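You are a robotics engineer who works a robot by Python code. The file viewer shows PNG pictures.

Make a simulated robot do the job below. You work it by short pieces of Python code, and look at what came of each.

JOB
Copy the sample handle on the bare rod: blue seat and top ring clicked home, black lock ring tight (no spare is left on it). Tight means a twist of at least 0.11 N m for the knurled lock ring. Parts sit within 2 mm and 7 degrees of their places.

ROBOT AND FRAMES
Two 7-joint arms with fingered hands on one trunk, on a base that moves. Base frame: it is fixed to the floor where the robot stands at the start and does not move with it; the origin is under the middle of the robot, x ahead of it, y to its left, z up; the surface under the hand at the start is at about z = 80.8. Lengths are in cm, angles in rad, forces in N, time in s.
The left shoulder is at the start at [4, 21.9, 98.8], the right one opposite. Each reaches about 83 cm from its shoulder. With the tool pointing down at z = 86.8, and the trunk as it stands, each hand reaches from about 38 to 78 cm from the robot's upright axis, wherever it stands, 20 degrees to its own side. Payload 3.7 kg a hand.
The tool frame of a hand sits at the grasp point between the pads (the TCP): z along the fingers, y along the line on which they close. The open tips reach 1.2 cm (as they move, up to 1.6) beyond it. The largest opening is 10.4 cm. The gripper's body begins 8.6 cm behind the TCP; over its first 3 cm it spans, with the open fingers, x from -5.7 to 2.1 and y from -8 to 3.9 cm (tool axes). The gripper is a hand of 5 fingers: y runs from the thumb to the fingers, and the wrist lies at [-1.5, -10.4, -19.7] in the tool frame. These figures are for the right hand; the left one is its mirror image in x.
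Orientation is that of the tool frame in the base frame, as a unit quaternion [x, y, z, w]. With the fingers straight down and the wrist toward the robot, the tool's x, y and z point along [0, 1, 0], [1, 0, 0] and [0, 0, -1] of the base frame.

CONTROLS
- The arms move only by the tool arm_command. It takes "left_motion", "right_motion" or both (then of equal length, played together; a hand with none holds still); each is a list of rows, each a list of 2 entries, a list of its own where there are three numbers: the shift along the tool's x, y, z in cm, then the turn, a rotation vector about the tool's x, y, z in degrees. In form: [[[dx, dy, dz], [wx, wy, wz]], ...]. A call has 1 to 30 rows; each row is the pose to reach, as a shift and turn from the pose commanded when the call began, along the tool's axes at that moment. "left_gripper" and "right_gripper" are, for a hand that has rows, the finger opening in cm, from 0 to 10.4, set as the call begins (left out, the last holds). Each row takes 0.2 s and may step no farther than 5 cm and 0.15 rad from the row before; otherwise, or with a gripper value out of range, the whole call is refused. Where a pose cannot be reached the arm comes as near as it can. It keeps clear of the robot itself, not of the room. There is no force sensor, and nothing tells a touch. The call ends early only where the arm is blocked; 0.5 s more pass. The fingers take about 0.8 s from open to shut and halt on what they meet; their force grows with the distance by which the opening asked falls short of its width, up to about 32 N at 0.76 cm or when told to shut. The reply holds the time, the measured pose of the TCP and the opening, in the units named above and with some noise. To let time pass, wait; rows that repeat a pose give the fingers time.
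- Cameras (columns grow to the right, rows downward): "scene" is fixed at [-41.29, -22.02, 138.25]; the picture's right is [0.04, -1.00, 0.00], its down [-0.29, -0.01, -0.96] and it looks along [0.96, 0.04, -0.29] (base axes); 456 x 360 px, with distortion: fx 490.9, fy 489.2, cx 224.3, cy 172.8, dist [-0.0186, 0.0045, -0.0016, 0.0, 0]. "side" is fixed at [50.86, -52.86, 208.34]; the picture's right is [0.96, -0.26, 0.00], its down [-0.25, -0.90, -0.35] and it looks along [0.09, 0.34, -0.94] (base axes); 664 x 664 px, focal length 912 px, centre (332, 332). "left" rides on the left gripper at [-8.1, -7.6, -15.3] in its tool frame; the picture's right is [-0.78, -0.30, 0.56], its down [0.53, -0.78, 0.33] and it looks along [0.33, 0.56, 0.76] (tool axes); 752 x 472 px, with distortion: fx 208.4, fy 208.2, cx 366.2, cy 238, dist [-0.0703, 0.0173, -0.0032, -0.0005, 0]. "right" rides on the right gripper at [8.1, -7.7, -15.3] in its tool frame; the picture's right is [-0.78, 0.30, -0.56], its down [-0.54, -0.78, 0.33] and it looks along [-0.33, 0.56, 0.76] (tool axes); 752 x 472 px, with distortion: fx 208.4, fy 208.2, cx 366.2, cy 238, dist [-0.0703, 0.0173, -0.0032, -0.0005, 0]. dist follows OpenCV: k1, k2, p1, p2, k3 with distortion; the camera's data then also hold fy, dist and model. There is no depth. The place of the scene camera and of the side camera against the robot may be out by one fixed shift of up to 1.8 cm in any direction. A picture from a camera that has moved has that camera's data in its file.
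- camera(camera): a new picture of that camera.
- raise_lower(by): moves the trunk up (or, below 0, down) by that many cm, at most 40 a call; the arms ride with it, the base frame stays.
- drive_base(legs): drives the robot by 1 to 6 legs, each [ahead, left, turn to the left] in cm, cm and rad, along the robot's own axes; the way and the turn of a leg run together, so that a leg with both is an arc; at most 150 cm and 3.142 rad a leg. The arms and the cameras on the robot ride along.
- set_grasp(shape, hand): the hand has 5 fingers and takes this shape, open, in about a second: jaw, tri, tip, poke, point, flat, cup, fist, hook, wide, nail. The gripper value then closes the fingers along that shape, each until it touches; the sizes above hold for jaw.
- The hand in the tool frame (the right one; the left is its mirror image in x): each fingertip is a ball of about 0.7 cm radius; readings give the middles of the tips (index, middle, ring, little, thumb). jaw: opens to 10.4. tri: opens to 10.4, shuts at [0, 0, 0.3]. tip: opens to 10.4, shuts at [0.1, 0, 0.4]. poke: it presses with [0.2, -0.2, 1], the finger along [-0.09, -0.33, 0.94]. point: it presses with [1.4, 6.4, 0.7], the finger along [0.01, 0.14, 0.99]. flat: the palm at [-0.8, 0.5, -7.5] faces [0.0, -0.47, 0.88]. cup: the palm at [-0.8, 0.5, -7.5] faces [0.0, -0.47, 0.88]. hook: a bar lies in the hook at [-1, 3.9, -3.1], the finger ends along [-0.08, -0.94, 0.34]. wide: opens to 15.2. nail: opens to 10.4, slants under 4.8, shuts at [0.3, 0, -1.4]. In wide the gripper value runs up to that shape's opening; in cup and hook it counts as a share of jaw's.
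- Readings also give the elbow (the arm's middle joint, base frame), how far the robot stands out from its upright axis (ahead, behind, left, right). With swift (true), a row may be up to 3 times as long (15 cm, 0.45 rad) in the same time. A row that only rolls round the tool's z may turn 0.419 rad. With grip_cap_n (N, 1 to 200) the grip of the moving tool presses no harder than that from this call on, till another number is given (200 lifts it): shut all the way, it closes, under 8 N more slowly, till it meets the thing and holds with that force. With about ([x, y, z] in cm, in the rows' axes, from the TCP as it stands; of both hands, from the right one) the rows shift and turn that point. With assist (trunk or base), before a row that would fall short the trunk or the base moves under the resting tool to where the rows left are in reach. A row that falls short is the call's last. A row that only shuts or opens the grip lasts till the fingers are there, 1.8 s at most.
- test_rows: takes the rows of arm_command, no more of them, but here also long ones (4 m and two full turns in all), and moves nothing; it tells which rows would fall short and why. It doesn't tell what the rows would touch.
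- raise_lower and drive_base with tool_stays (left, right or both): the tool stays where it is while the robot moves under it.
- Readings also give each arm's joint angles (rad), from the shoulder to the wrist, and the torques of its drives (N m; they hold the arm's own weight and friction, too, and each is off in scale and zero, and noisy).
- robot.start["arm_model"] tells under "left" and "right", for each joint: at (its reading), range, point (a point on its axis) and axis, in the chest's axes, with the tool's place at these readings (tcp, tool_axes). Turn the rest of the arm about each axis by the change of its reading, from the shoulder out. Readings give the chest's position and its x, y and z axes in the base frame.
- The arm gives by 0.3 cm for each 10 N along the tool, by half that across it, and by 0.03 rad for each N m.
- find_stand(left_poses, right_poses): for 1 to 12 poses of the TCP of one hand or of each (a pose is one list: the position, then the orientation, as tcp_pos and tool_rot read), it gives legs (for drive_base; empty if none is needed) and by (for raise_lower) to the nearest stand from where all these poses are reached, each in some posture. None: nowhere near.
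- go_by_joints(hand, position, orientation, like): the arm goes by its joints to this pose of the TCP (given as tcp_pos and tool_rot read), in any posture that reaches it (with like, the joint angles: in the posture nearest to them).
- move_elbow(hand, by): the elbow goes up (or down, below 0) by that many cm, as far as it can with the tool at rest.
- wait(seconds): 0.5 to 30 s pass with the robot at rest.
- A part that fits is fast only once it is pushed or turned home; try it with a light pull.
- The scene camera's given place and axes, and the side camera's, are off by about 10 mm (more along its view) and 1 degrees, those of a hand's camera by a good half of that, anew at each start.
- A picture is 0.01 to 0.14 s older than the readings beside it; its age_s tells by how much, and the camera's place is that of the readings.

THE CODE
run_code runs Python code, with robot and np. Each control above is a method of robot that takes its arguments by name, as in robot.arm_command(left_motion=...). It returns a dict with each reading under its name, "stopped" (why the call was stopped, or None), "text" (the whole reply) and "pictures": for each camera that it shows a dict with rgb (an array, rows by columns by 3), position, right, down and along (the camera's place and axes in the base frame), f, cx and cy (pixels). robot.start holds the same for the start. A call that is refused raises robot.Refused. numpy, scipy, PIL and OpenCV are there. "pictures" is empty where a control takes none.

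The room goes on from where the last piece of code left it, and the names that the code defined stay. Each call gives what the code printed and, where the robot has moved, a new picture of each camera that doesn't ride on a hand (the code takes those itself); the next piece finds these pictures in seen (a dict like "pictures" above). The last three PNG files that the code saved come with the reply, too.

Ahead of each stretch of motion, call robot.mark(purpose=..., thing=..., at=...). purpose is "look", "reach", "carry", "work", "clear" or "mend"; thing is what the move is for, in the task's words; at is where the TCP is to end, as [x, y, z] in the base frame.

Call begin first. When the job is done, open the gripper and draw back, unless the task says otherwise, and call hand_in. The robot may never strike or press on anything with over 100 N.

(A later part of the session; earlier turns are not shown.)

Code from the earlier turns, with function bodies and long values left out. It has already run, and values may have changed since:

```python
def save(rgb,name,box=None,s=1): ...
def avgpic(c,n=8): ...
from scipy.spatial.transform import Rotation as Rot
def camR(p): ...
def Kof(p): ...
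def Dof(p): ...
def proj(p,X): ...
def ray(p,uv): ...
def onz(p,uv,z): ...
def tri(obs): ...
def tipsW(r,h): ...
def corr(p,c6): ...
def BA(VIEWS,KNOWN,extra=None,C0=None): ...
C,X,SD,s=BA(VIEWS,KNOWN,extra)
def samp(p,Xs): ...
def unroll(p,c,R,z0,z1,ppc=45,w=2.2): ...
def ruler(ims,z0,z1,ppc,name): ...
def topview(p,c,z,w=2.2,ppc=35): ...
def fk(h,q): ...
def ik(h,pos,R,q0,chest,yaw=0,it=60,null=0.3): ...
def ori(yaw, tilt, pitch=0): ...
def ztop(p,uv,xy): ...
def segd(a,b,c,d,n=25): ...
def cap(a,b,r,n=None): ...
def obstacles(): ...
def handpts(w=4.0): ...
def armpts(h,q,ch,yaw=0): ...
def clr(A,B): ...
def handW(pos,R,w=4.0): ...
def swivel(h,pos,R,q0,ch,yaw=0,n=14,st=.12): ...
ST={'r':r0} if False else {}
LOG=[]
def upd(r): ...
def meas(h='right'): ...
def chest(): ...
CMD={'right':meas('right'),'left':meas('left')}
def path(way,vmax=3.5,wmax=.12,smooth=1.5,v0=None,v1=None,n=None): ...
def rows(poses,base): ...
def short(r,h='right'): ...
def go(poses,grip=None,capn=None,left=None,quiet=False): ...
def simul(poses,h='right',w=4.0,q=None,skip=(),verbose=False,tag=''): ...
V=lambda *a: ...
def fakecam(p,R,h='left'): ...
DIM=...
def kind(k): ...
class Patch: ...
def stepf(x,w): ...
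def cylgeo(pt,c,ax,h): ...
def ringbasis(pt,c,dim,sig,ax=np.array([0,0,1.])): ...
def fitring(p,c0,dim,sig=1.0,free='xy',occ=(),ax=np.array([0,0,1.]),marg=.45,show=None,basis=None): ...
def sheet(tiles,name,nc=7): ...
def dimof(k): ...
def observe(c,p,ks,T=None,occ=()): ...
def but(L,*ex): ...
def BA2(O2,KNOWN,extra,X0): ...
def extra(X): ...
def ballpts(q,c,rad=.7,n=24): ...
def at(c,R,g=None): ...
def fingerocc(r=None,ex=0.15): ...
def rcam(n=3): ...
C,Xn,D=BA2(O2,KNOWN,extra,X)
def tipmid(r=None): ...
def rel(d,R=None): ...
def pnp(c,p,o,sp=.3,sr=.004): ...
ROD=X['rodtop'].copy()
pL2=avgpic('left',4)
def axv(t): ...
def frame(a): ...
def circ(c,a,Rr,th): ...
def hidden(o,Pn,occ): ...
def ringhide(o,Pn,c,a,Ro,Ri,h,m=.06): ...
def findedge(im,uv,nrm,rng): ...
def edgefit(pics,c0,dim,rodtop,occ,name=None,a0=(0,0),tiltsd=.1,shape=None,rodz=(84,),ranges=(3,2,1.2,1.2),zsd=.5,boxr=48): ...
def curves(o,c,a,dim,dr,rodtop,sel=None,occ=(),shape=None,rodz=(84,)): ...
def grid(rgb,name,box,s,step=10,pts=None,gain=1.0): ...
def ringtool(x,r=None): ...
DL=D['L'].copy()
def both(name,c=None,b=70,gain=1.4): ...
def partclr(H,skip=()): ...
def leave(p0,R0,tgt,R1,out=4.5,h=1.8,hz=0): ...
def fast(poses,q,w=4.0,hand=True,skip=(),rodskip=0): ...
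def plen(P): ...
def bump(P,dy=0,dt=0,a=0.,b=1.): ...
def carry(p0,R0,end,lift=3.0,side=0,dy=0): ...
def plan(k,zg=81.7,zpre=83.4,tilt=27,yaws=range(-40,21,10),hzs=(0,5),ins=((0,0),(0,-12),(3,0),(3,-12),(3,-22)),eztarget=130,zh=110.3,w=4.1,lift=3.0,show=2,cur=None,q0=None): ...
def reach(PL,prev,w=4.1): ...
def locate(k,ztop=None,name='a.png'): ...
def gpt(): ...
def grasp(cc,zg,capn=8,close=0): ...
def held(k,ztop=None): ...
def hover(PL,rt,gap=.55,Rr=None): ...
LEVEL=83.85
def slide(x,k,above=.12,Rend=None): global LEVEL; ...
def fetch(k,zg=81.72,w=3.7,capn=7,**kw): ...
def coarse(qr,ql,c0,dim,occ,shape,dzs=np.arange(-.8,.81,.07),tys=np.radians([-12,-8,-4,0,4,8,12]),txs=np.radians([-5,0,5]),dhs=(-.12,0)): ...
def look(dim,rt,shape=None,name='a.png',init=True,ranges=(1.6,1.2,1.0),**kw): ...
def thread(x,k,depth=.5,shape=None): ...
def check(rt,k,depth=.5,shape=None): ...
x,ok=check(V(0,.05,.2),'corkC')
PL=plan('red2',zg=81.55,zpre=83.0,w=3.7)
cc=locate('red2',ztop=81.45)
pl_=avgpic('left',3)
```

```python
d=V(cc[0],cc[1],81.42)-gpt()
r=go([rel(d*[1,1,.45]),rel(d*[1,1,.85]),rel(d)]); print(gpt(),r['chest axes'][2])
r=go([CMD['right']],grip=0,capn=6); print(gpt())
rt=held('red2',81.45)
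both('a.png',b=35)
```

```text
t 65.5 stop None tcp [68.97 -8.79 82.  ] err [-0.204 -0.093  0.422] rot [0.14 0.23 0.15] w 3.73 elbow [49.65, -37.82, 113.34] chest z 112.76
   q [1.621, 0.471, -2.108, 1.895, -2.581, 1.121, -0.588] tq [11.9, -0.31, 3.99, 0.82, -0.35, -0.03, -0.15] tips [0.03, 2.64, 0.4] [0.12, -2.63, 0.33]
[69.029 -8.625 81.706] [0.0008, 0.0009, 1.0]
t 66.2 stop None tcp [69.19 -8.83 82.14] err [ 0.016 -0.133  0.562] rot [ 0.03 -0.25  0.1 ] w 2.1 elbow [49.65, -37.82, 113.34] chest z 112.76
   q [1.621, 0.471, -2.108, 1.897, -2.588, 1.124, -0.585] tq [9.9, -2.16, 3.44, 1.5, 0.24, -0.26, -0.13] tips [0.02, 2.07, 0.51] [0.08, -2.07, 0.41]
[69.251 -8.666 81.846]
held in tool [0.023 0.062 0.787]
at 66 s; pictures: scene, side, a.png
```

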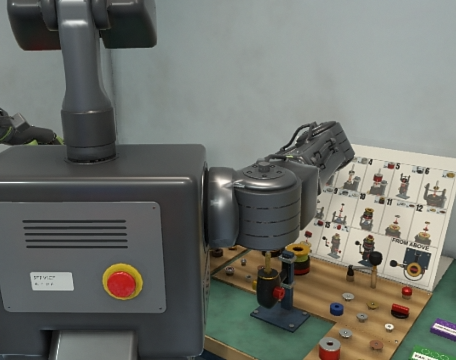

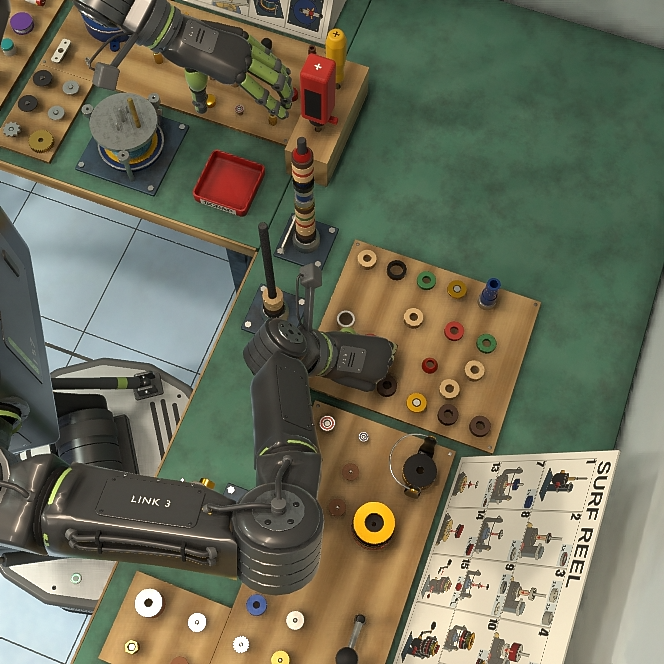

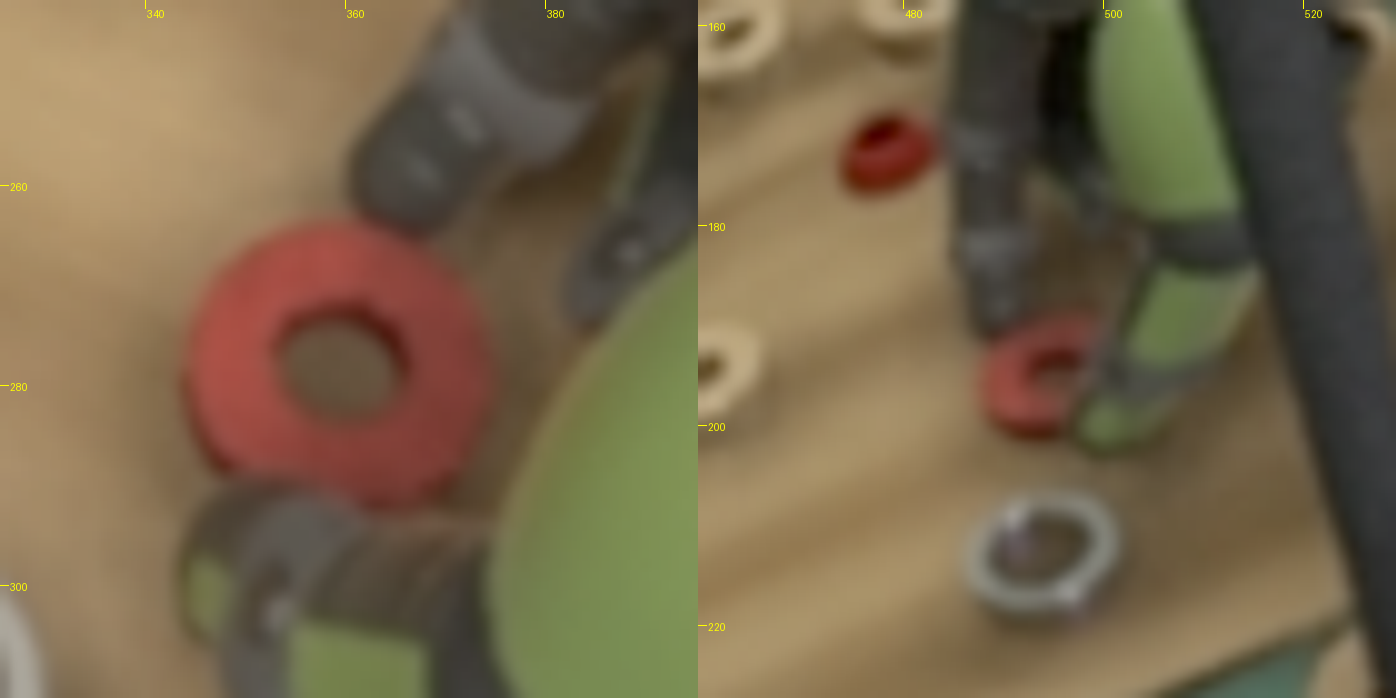

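```python
robot.mark(purpose='carry',thing='red ring',at=[56.9,-0.3,88.9])
r=go([rel([0,0,z]) for z in (.5,1.2,2.0,2.8)]); print(gpt())
both('a.png',b=35)
print(held('red2',gpt()[2]-.3))
```

```text
t 67.5 stop None tcp [68.95 -8.83 84.46] err [-0.224 -0.133  0.082] rot [-0.    0.02  0.09] w 1.64 elbow [49.37, -38.35, 114.82] chest z 112.8
   q [1.674, 0.487, -2.086, 1.936, -2.524, 1.143, -0.62] tq [13.64, -0.81, 5.37, 0.23, -0.78, 0.03, -0.04] tips [0.09, 1.25, 0.48] [0.13, -1.58, 0.27]
[69.01  -8.666 84.166]
held in tool [ 0.087 -0.544  0.711]
[ 0.087 -0.544  0.711]
at 67 s; pictures: scene, side, a.png
```

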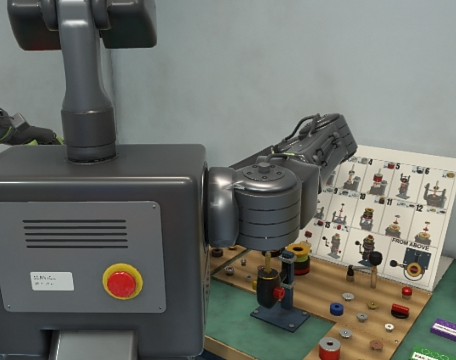

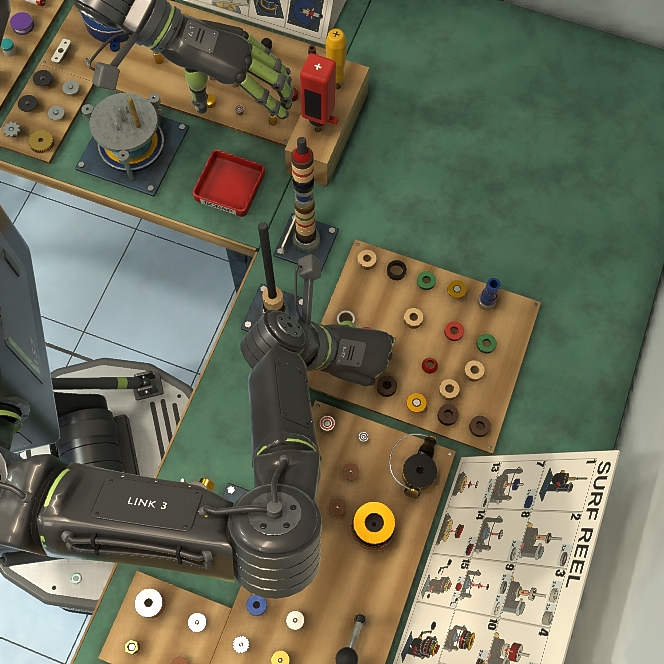

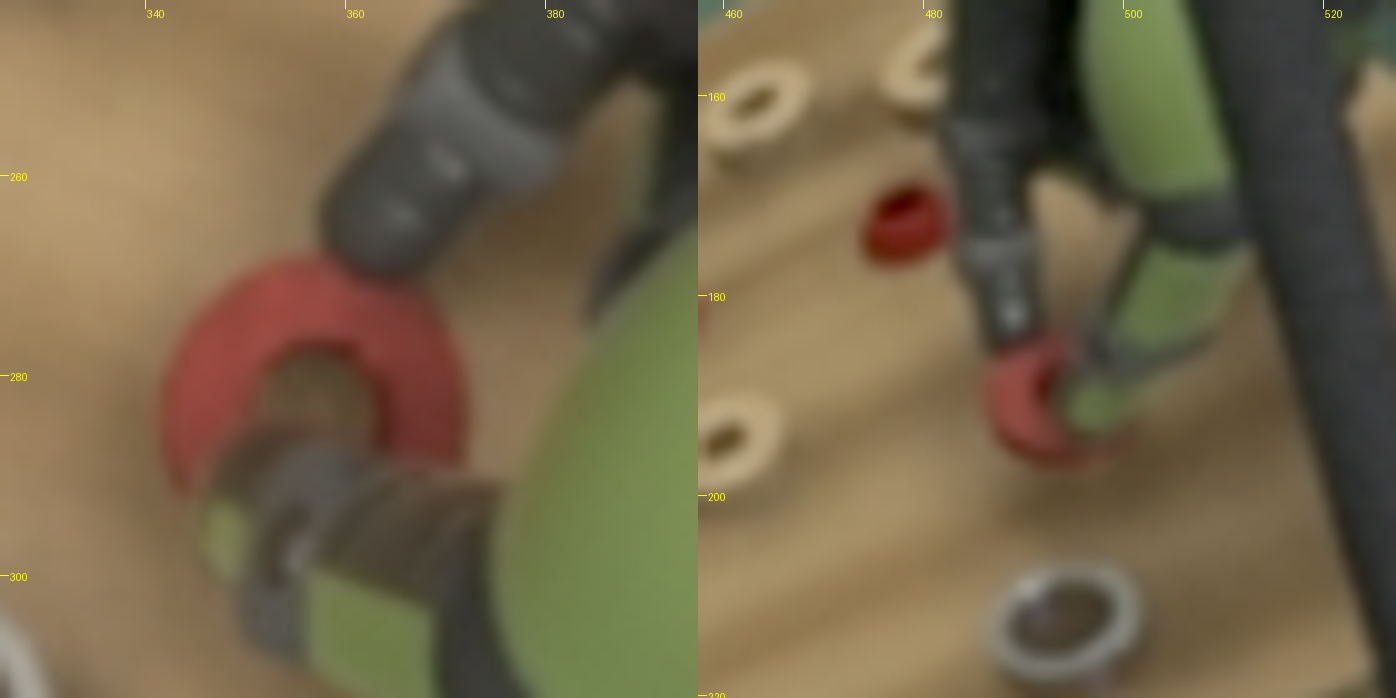

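```python
pr,pl=ST['pics']; qr,ql=corr(pr,C['right']),corr(pl,C['left']+DL)
c0,e=tri([(qr,(356.3,283.5)),(ql,(494.5,189.5))]); print(c0,e,tipsW(ST['r'],'right')[[0,4]])
for a0 in ((-.4,.2),(-.2,.1),(-.6,.3)):
    x,sd=edgefit([qr,ql],c0,DIM['red'],None,fingerocc(ex=.0),'a%d.png'%int(-a0[0]*5),a0=np.array(a0),tiltsd=.3,ranges=(2.5,1.6,1.2),boxr=35); print(x[:3],np.degrees(np.arctan(x[3:5])))
```

```text
[68.645 -8.077 83.773] [array([0.2, 0.2]), array([-0.1,  0. ])] [[70.182 -9.195 84.073]
 [67.699 -7.836 84.279]]
[68.621 -8.115 83.822] [-23.595  12.932]
[68.619 -8.123 83.851] [-12.35    1.705]
[68.593 -8.087 83.823] [-29.699  16.249]
at 67 s; pictures: a2.png, a1.png, a3.png
```

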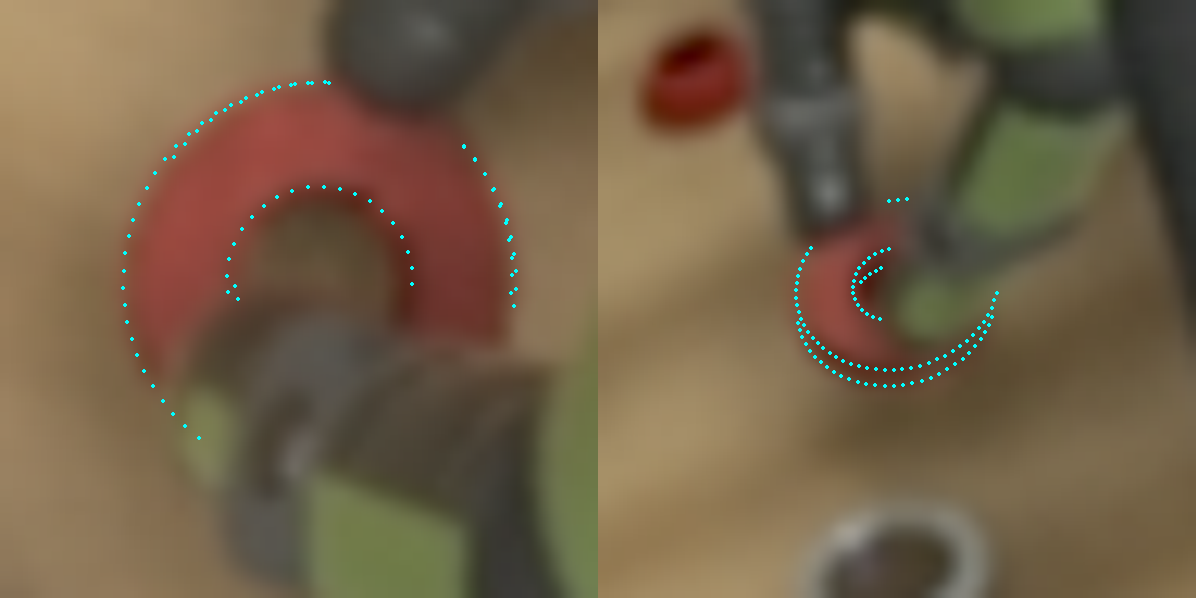

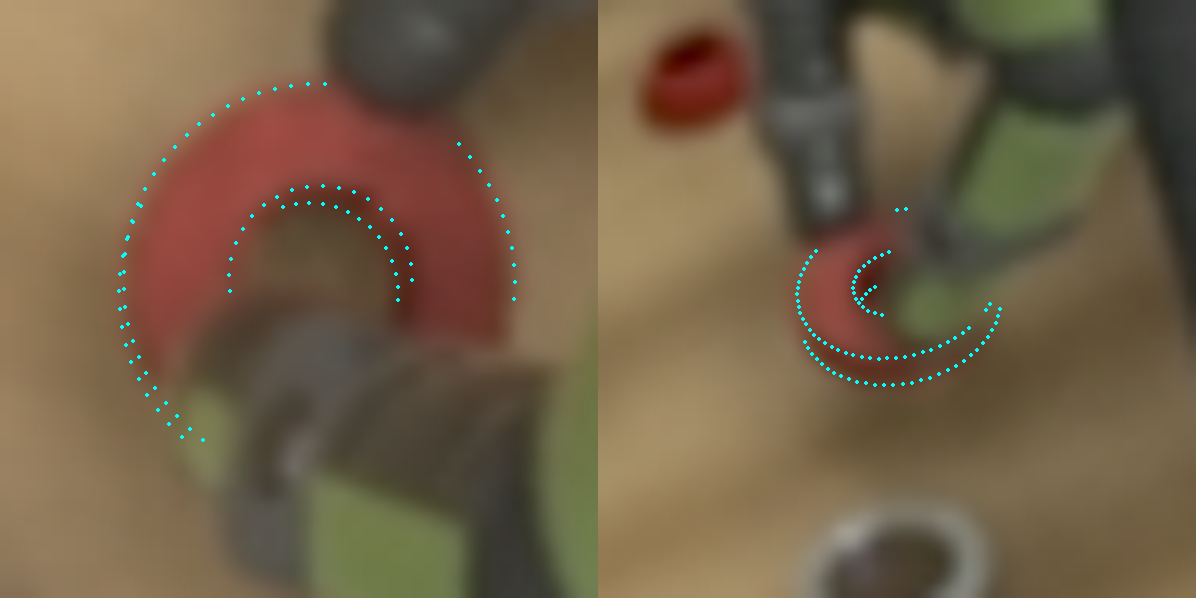

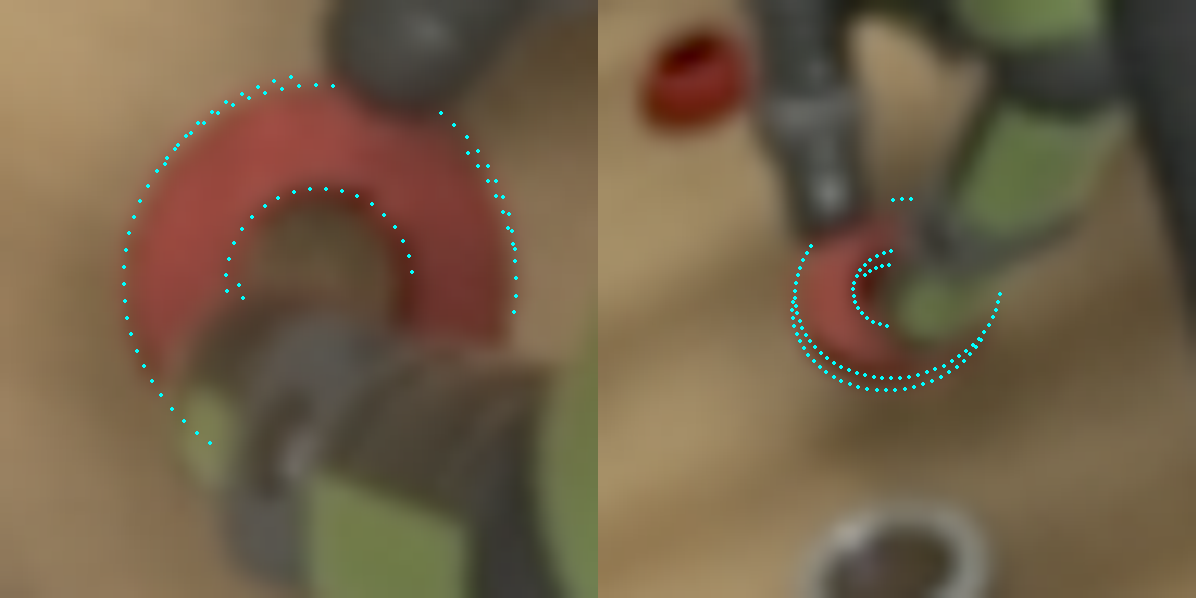

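```python
both('a.png',b=35)
s_=avgpic('side',2); grid(s_['rgb'],'b.png',(310,290,430,410),7,gain=1.3)
```

```text
at 67 s; pictures: a.png, b.png
```

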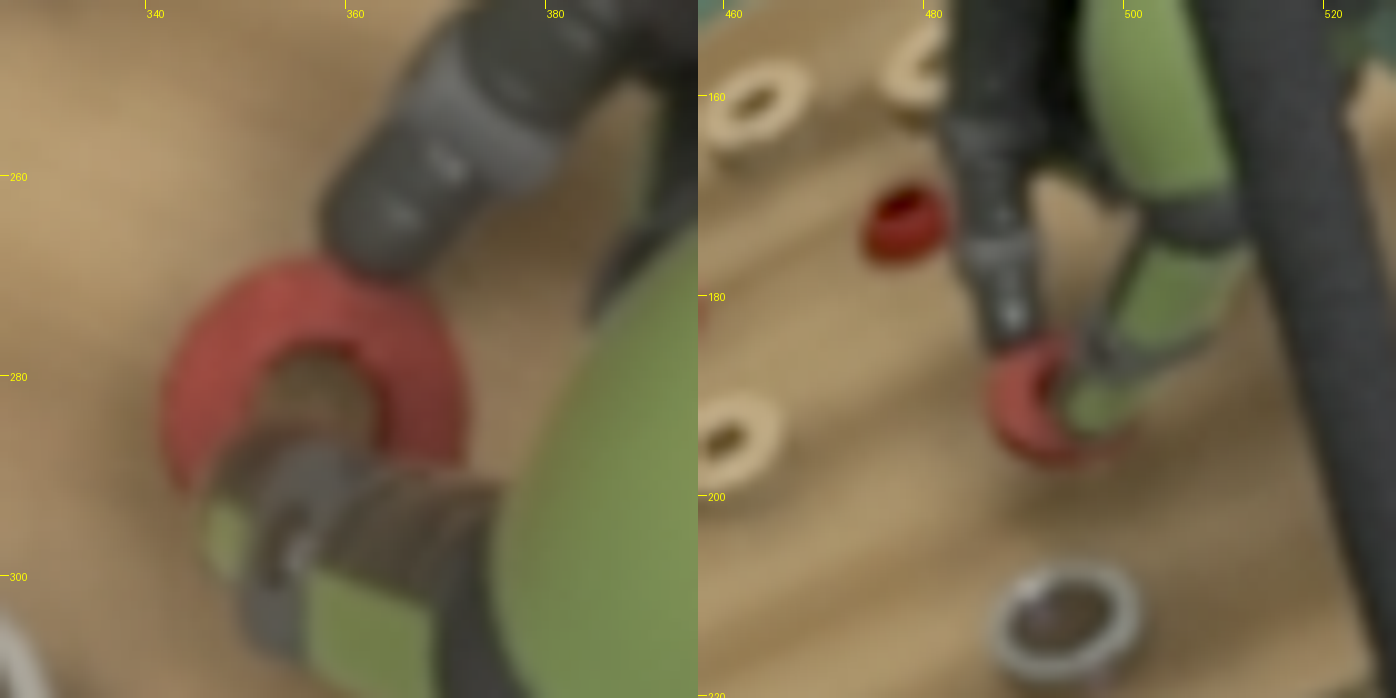

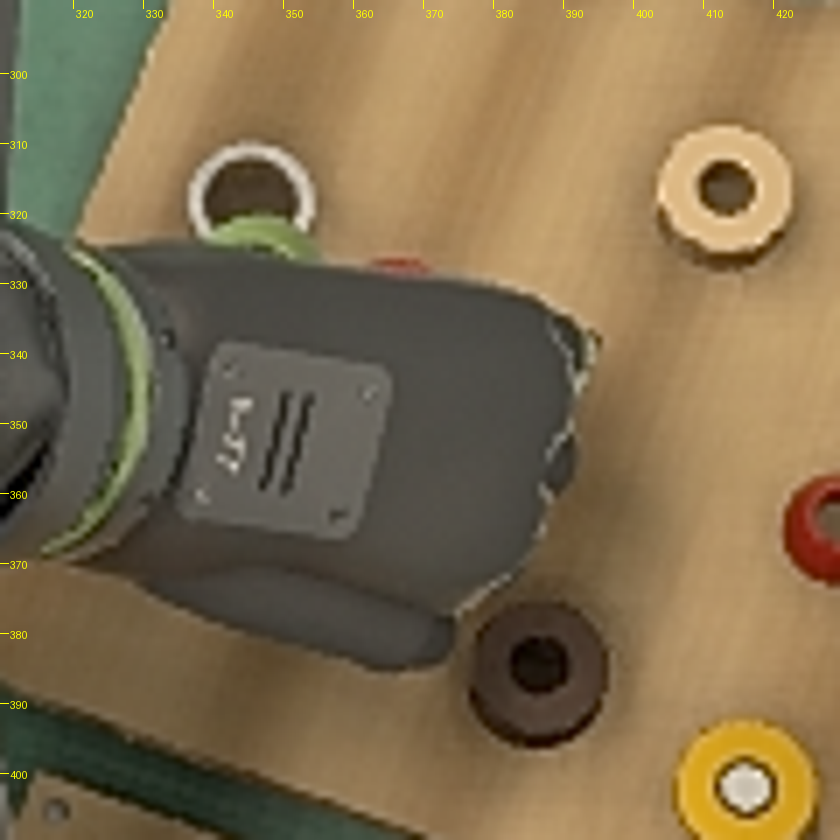

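```python
robot.mark(purpose='mend',thing='red ring',at=np.round(CMD['right'][0]+[0,0,-2.1],1).tolist())
r=go([rel([0,0,-z]) for z in (.8,1.5,1.9,2.15)])
r=go([CMD['right']],grip=4.0)
both('a.png',b=35)
rH=[l for l in LOG if abs(l['clock']-19.8)<.06][0]; tH=tipsW(rH,'right'); q=corr(pL2,C['left']+DL+V(.07,-.04,-.06,-.001,.002,-.002))
pts=[]
for t in (tH[0],tH[4]):
    pts+=list(ballpts(q,t,n=36)); pts+=list(proj(q,t)); pts+=list(proj(q,circ(V(t[0],t[1],109.9),V(0,0,1),.25,np.arange(8)*.785)))
grid(pL2['rgb'],'b.png',(440,20,550,100),12,pts=pts,gain=1.8); print(tH[[0,4]])
```

```text
t 68.5 stop None tcp [69.09 -8.8  82.5 ] err [-0.084 -0.103  0.272] rot [0.09 0.04 0.27] w 1.62 elbow [49.29, -37.91, 113.3] chest z 112.81
   q [1.627, 0.476, -2.098, 1.904, -2.574, 1.131, -0.599] tq [13.09, -0.46, 4.32, 0.95, -0.42, -0.1, -0.09] tips [0.09, 1.25, 0.48] [0.13, -1.58, 0.27]
t 70.0 stop None tcp [69.03 -8.73 82.49] err [-0.144 -0.033  0.262] rot [-0.    0.02  0.09] w 4.12 elbow [49.82, -38.01, 113.61] chest z 112.8
   q [1.625, 0.475, -2.098, 1.904, -2.574, 1.131, -0.599] tq [14.7, -0.9, 5.26, 0.65, -0.73, 0.1, -0.05] tips [-0.03, 2.67, 0.38] [0.0, -2.85, 0.27]
[[ 58.691  -0.474 110.636]
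 [ 54.462  -0.165 110.804]]
at 70 s; pictures: scene, side, a.png, b.png
```

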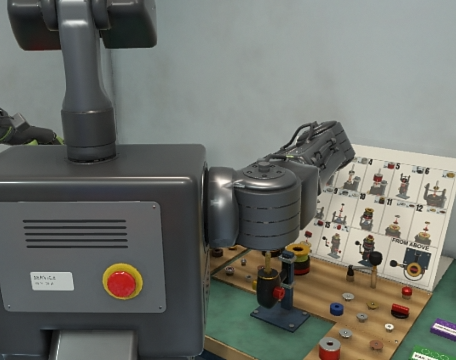

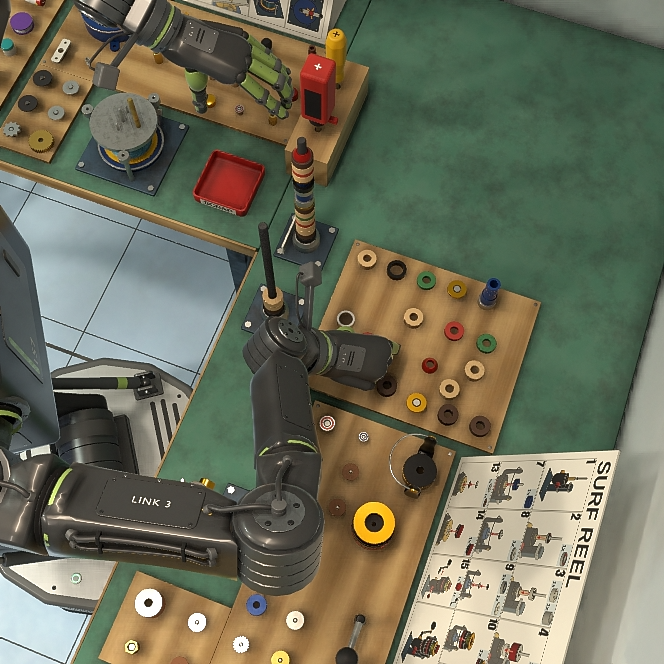

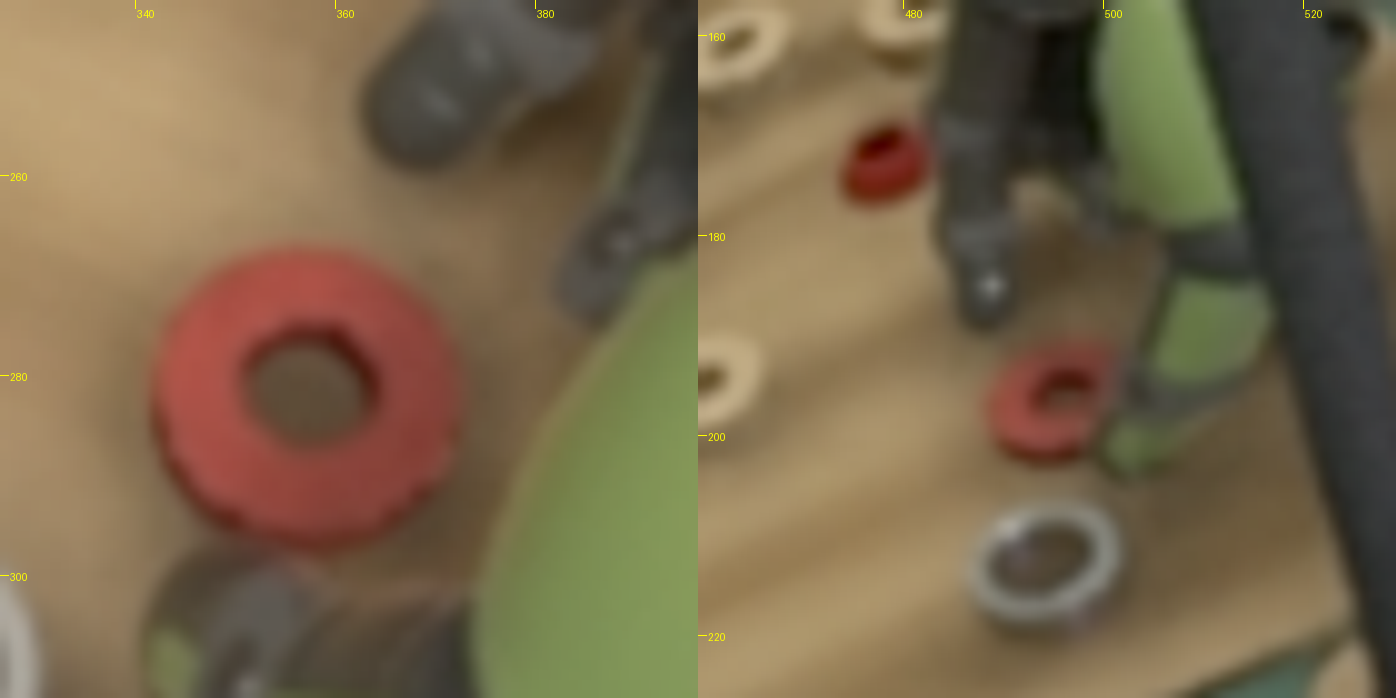

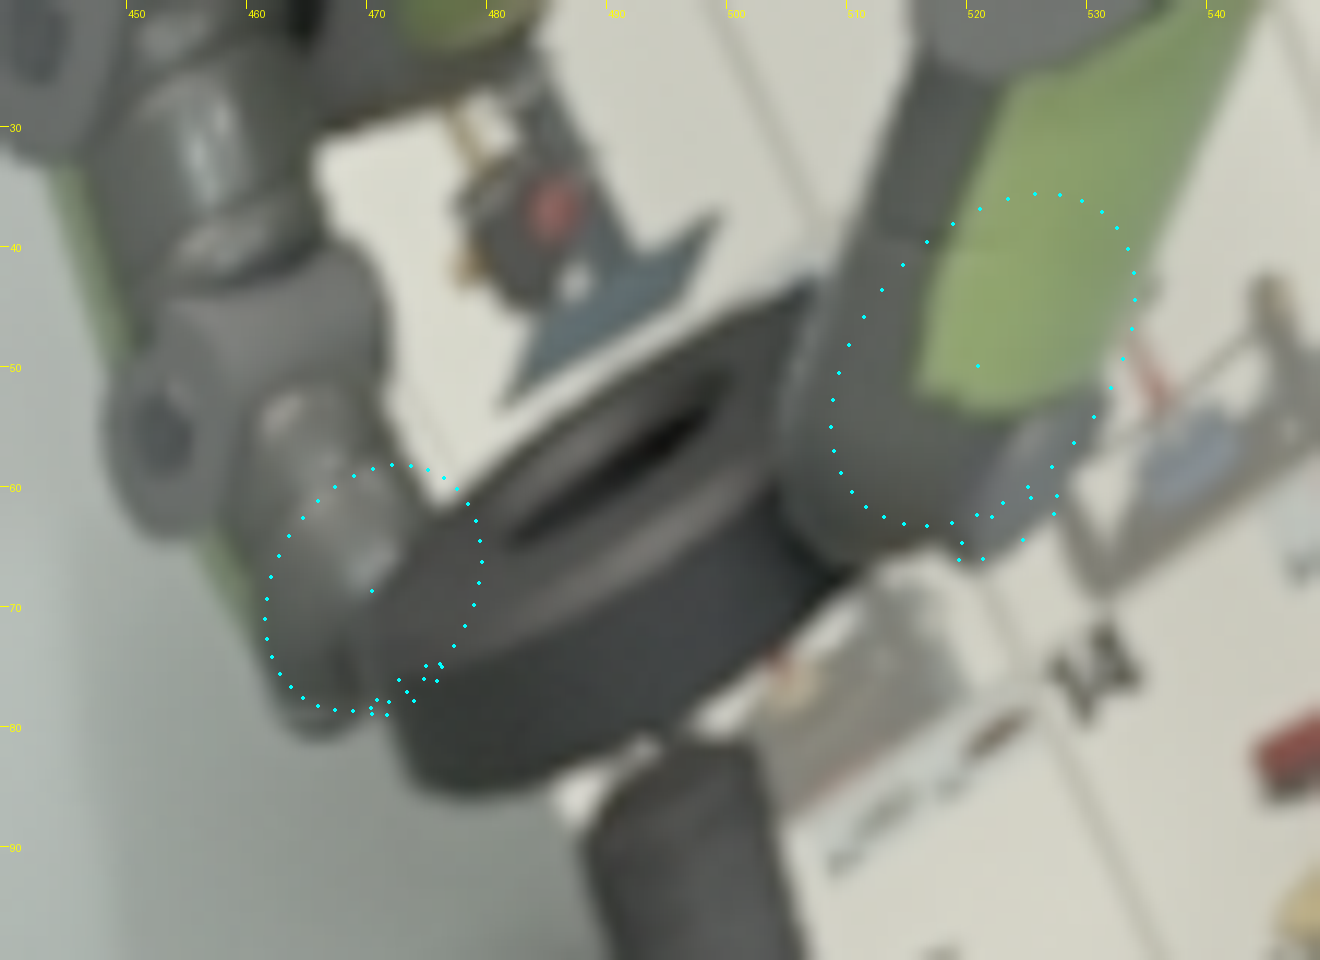

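```python
X['red2'][:2]=(68.9,-8.4)
cc=locate('red2',ztop=81.48,name=None)
p,R=meas(); aim=p+R@V(.02,-.03,.7)
d=np.r_[cc[:2]-aim[:2],81.80-CMD['right'][0][2]]; print(d)
robot.mark(purpose='mend',thing='red ring',at=np.round(CMD['right'][0]+d,1).tolist())
r=go([rel(d*[1,1,.6]),rel(d)],grip=3.6)
r=go([CMD['right']]*2,grip=0,capn=6)
print(held('red2',81.48)); both('a.png',b=35)
```

```text
ring [69.049 -8.24  81.48 ] vs map [0.149 0.16 ] vs tips [0.031 0.329] rms 4.2
[-0.122  0.184 -0.428]
t 70.9 stop None tcp [68.82 -8.6  82.08] err [-0.232 -0.087  0.28 ] rot [ 0.02  0.03 -0.  ] w 3.71 elbow [49.77, -37.59, 113.03] chest z 112.8
   q [1.614, 0.469, -2.1, 1.901, -2.583, 1.134, -0.59] tq [13.49, -0.26, 4.91, 0.9, -0.46, 0.1, -0.12] tips [0.0, 2.49, 0.45] [-0.06, -2.62, 0.3]
t 71.8 stop None tcp [69.04 -8.77 82.07] err [-0.012 -0.257  0.27 ] rot [0.1  0.07 0.12] w 2.09 elbow [49.76, -37.6, 113.38] chest z 112.81
   q [1.616, 0.469, -2.1, 1.899, -2.583, 1.134, -0.592] tq [12.9, -0.76, 4.06, 1.64, -0.25, -0.1, -0.09] tips [0.03, 1.94, 0.46] [0.01, -2.01, 0.35]
held in tool [-0.001 -0.16   0.662]
[-0.001 -0.16   0.662]
at 72 s; pictures: scene, side, a.png
```

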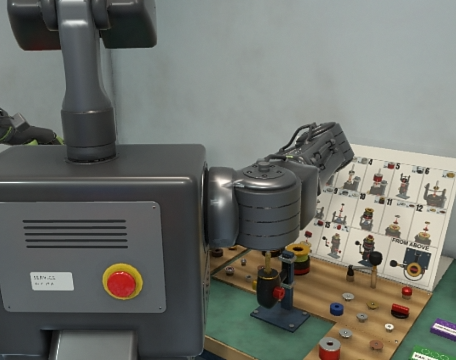

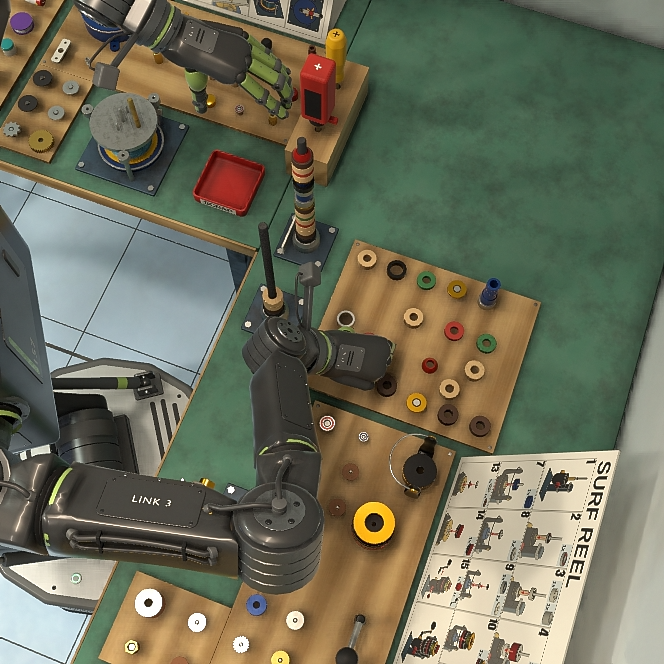

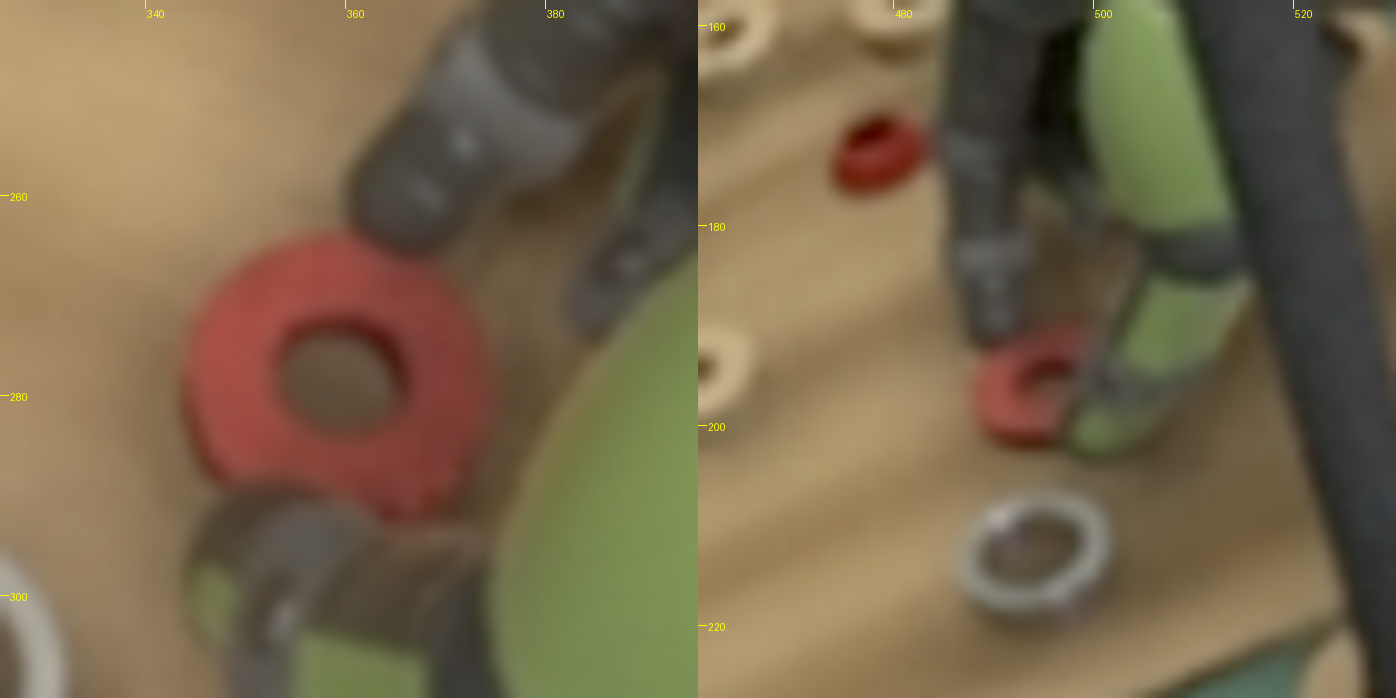

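```python
robot.mark(purpose='carry',thing='red ring',at=[56.9,-0.3,88.9])
r=go([rel([0,0,z]) for z in (.25,.6,1.1,1.8)],capn=3.5)
both('a.png',b=35); print(held('red2',meas()[0][2]-.6))
```

```text
t 73.1 stop None tcp [68.85 -8.54 83.7 ] err [-0.202 -0.027  0.1  ] rot [-0.    0.02  0.09] w 1.68 elbow [49.73, -37.83, 114.57] chest z 113.01
   q [1.662, 0.473, -2.101, 1.925, -2.541, 1.14, -0.597] tq [13.95, -1.42, 5.47, 0.33, -0.74, 0.07, -0.06] tips [0.15, 1.39, 0.4] [0.0, -1.57, 0.32]
held in tool [-0.019 -0.443  0.664]
[-0.019 -0.443  0.664]
at 73 s; pictures: scene, side, a.png
```

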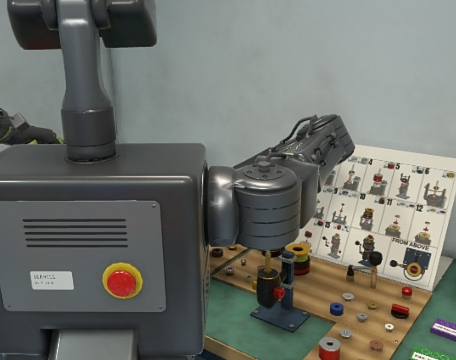

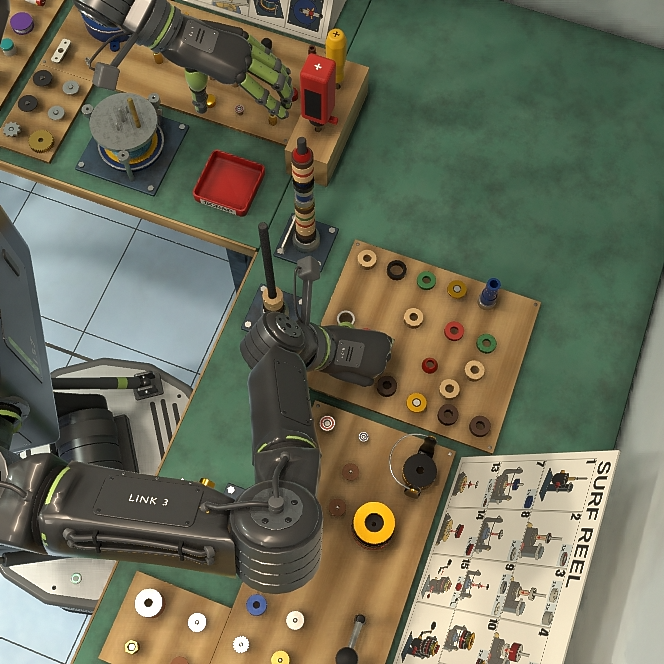

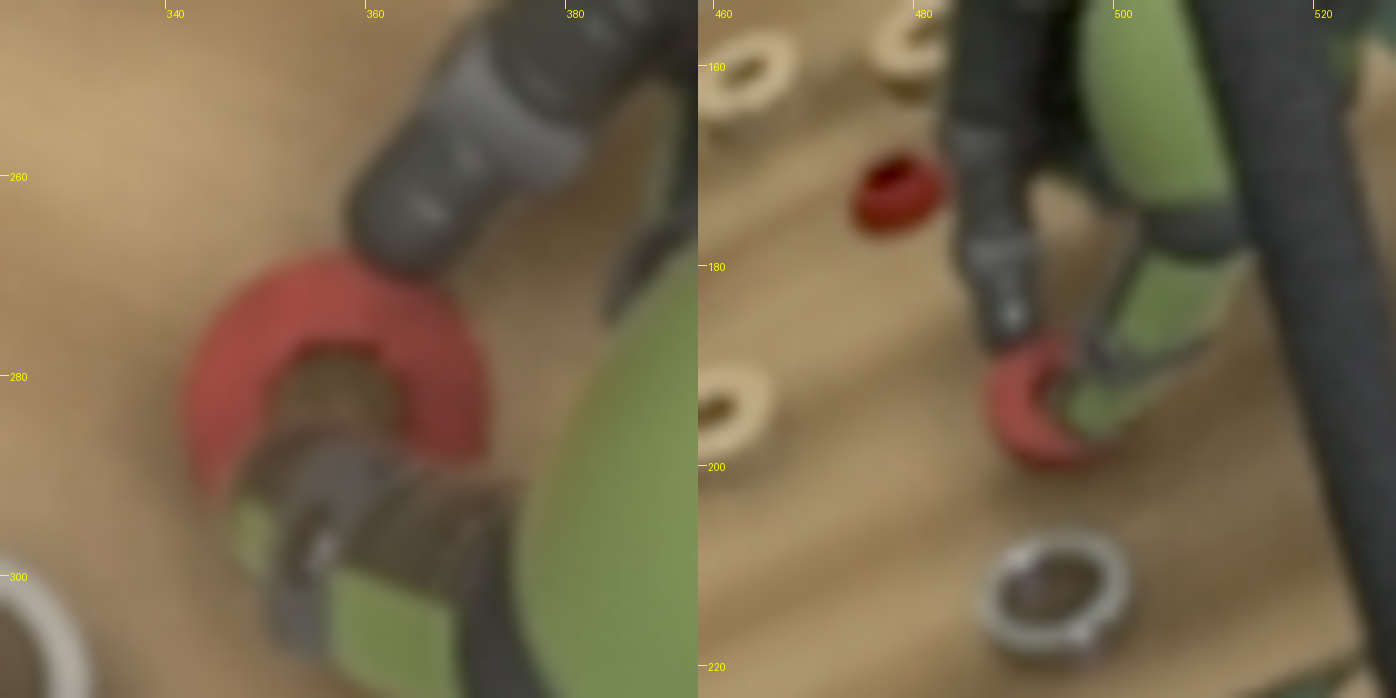

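```python
robot.mark(purpose='mend',thing='red ring',at=np.round(CMD['right'][0]+[0,0,-1.25],1).tolist())
r=go([rel([0,0,-z]) for z in (.6,1.0,1.25)],quiet=True)
r=go([CMD['right'],rel([0,0,.6]),rel([0,0,1.5])],grip=4.0)
r=upd(robot.set_grasp(shape='nail',hand='right')); short(r); print(r['right_fingertips'])
r=go([CMD['right']],grip=3.9); print(r['right_fingertips'])
both('a.png',b=55)
cc=locate('red2',ztop=81.48,name=None)
```

```text
t 75.8 stop None tcp [68.83 -8.63 84.06] err [-0.222 -0.117  0.21 ] rot [-0.    0.02  0.09] w 4.15 elbow [49.58, -37.91, 114.86] chest z 113.01
   q [1.665, 0.475, -2.094, 1.927, -2.534, 1.141, -0.604] tq [14.49, -0.34, 5.75, 0.48, -0.71, 0.09, -0.06] tips [0.1, 2.66, 0.31] [-0.05, -2.83, 0.28]
t 76.7 stop None tcp [68.85 -8.63 84.05] err [-0.202 -0.117  0.2  ] rot [-0.    0.02  0.09] w 9.67 elbow [49.58, -37.91, 114.86] chest z 113.01
   q [1.665, 0.475, -2.094, 1.927, -2.536, 1.141, -0.604] tq [14.06, -0.8, 5.77, 0.64, -0.72, 0.15, 0.01] tips [-0.04, 5.71, 0.29] [0.03, -5.94, 0.26]
[[-0.04, 5.71, 0.29], [-0.92, -0.29, -4.71], [-2.4, -0.62, -5.65], [-3.71, -0.86, -6.14], [0.03, -5.94, 0.26]]
t 78.7 stop None tcp [68.85 -8.62 84.05] err [-0.202 -0.107  0.2  ] rot [-0.    0.02  0.09] w 4.03 elbow [49.58, -37.91, 114.86] chest z 113.01
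   q [1.665, 0.475, -2.094, 1.927, -2.536, 1.141, -0.604] tq [14.27, -0.87, 5.39, 0.73, -0.75, 0.08, -0.02] tips [0.11, 2.64, -1.42] [0.06, -2.67, -1.48]
[[0.11, 2.64, -1.42], [-0.94, -0.32, -4.72], [-2.4, -0.62, -5.65], [-3.57, -0.72, -6.14], [0.06, -2.67, -1.48]]
ring [68.929 -8.208 81.48 ] vs map [0.029 0.192] vs tips [0.382 0.909] rms 4.8
at 79 s; pictures: scene, side, a.png
```

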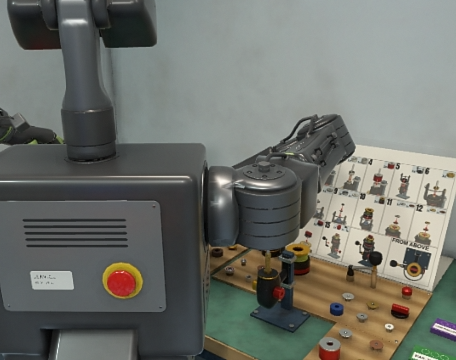

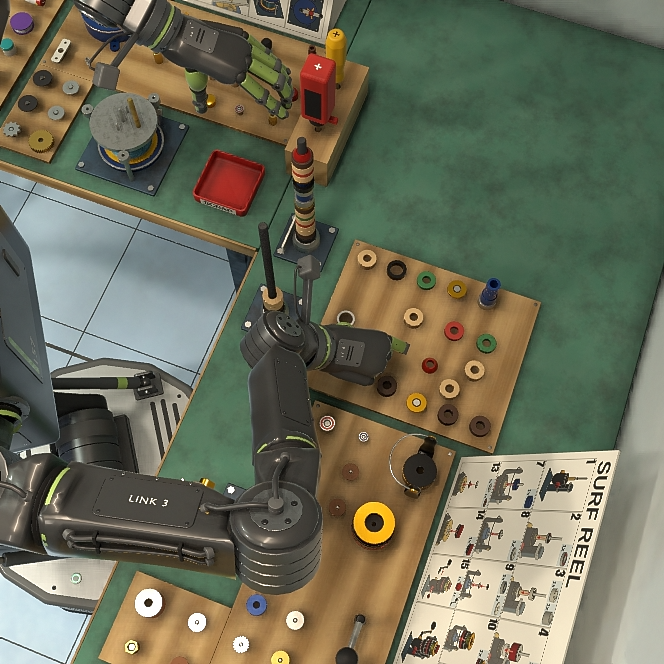

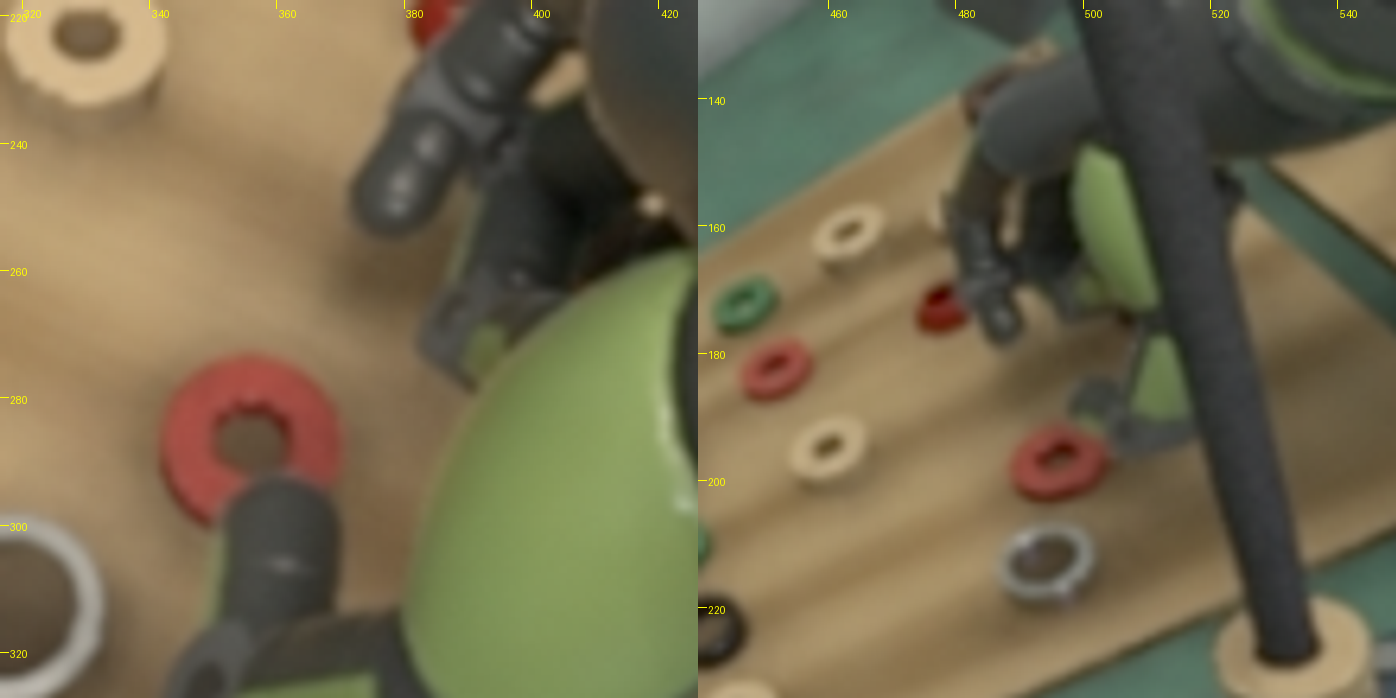

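```python
SHAPE='nail'; GT=V(.02,-.03,.34); GN=V(.13,0,-1.45); G=GN
def handpts(w=4.0):
    a=w/2+.7
    if SHAPE=='nail':
        F=np.r_[cap([.1,a,-1.42],[.5,a+2.2,-3.6],.8),cap([.5,a+2.2,-3.6],[1.3,2.8,-7],1.0),cap([.1,-a,-1.47],[0,-a-1.7,-2.1],.85),cap([0,-a-1.7,-2.1],[0,-a-1.5,-5],.95),cap([0,-a-1.4,-5.5],[.5,-3.5,-8],1.7)]
    else:
        F=np.r_[cap([0,a,.35],[.9,a+.6,-3],.8),cap([.9,a+.6,-3],[1.3,2.8,-7],1.0),cap([0,-a,.3],[0,-a-1,-4],.85),cap([0,-a-1,-4.5],[.5,-3.5,-8],1.7)]
    return np.r_[F,cap([-.9,2.7,-3.0],[-.9,.3,-3.0],.85),cap([-2.6,2.5,-3.5],[-2.5,0,-3.8],.85),cap([-4.2,1.8,-4.3],[-3.9,-.2,-4.5],.85),
      cap([.4,2,-8.3],[-4.1,1.2,-7.8],1.7),cap([.2,-1,-10.2],[-3.8,-1.5,-10.2],1.9),cap([-.5,-3.5,-11.5],[-3,-3.5,-11.5],2.5),
      cap([-1.5,-5.5,-13.3],[-1.5,-8,-16.6],3.5),cap([8.1,-7.7,-15.3],[8.6,-8.5,-16.3],1.9),cap([8.1,-8,-16],[0,-7.5,-15.5],.9)]
def fingerocc(r=None,ex=0.15):
    r=r or ST['r']; p=np.array(r['right_tcp_pos']); R=Rot.from_quat(r['right_tool_rot']).as_matrix(); t=np.array(r['right_fingertips'])
    W=lambda v:p+R@np.array(v,float); i,th=t[0],t[4]
    if th[2]<-.6: L=[(i+V(0,-.15,.1),i+V(.3,1.8,-1.6),.7),(th+V(0,.2,.05),th+V(0,-1.6,-.6),.75),(th+V(0,-1.6,-.6),V(.1,th[1]*.6-2.5,-5),.9)]
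    else: L=[(i,i+V(.5,1.2,-2.2),.7),(th,th+V(0,-.5,-1.5),.8),(th+V(0,-.5,-1.5),V(.1,th[1]*.6-2.2,-4.5),.9)]
    L+=[(V(.1,th[1]*.5-1.8,-5.5),V(.3,-3,-7.5),1.75),(V(-.9,.3,-2.9),V(-.9,2.5,-2.9),.85),(V(-.9,.3,-2.9),t[1],.85)]
    return [(W(a),W(b),rr+ex) for a,b,rr in L]
X['red2'][:2]=cc[:2]
cc=locate('red2',ztop=81.48,name=None)
p,R=meas(); d=V(cc[0],cc[1],0)-(p+R@(GN+V(0,0,.15))); d[2]=81.62-gpt()[2]; print(d)
H=handW(p+d,R,3.9); print('parts',partclr(H,('red2',)),'lowest',np.sort(H[:,2]-H[:,3])[:14])
robot.mark(purpose='reach',thing='red ring',at=np.round(CMD['right'][0]+d,1).tolist())
r=go([rel(d*[.7,.7,.3]),rel(d*[1,1,.62]),rel(d*[1,1,.87]),rel(d)]); print(gpt())
both('a.png',b=45)
```

```text
ring [68.931 -8.208 81.48 ] vs map [ 0.003 -0.   ] vs tips [0.384 0.909] rms 4.9
[ 0.317  0.823 -3.781]
parts 0.5714422864038381 lowest [80.775 80.779 81.033 81.191 81.291 81.31  81.344 81.357 81.449 81.462 81.554 81.566 81.659 81.67 ]
t 79.8 stop None tcp [69.16 -7.76 80.26] err [-0.209 -0.07   0.191] rot [-0.01 -0.02  0.24] w 4.0 elbow [50.25, -36.6, 111.99] chest z 113.01
   q [1.573, 0.428, -2.11, 1.847, -2.613, 1.122, -0.567] tq [13.38, -0.63, 5.19, 0.98, -0.65, 0.11, -0.03] tips [0.15, 2.7, -1.41] [0.11, -2.89, -1.45]
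[68.89  -8.231 81.611]
at 80 s; pictures: scene, side, a.png
```

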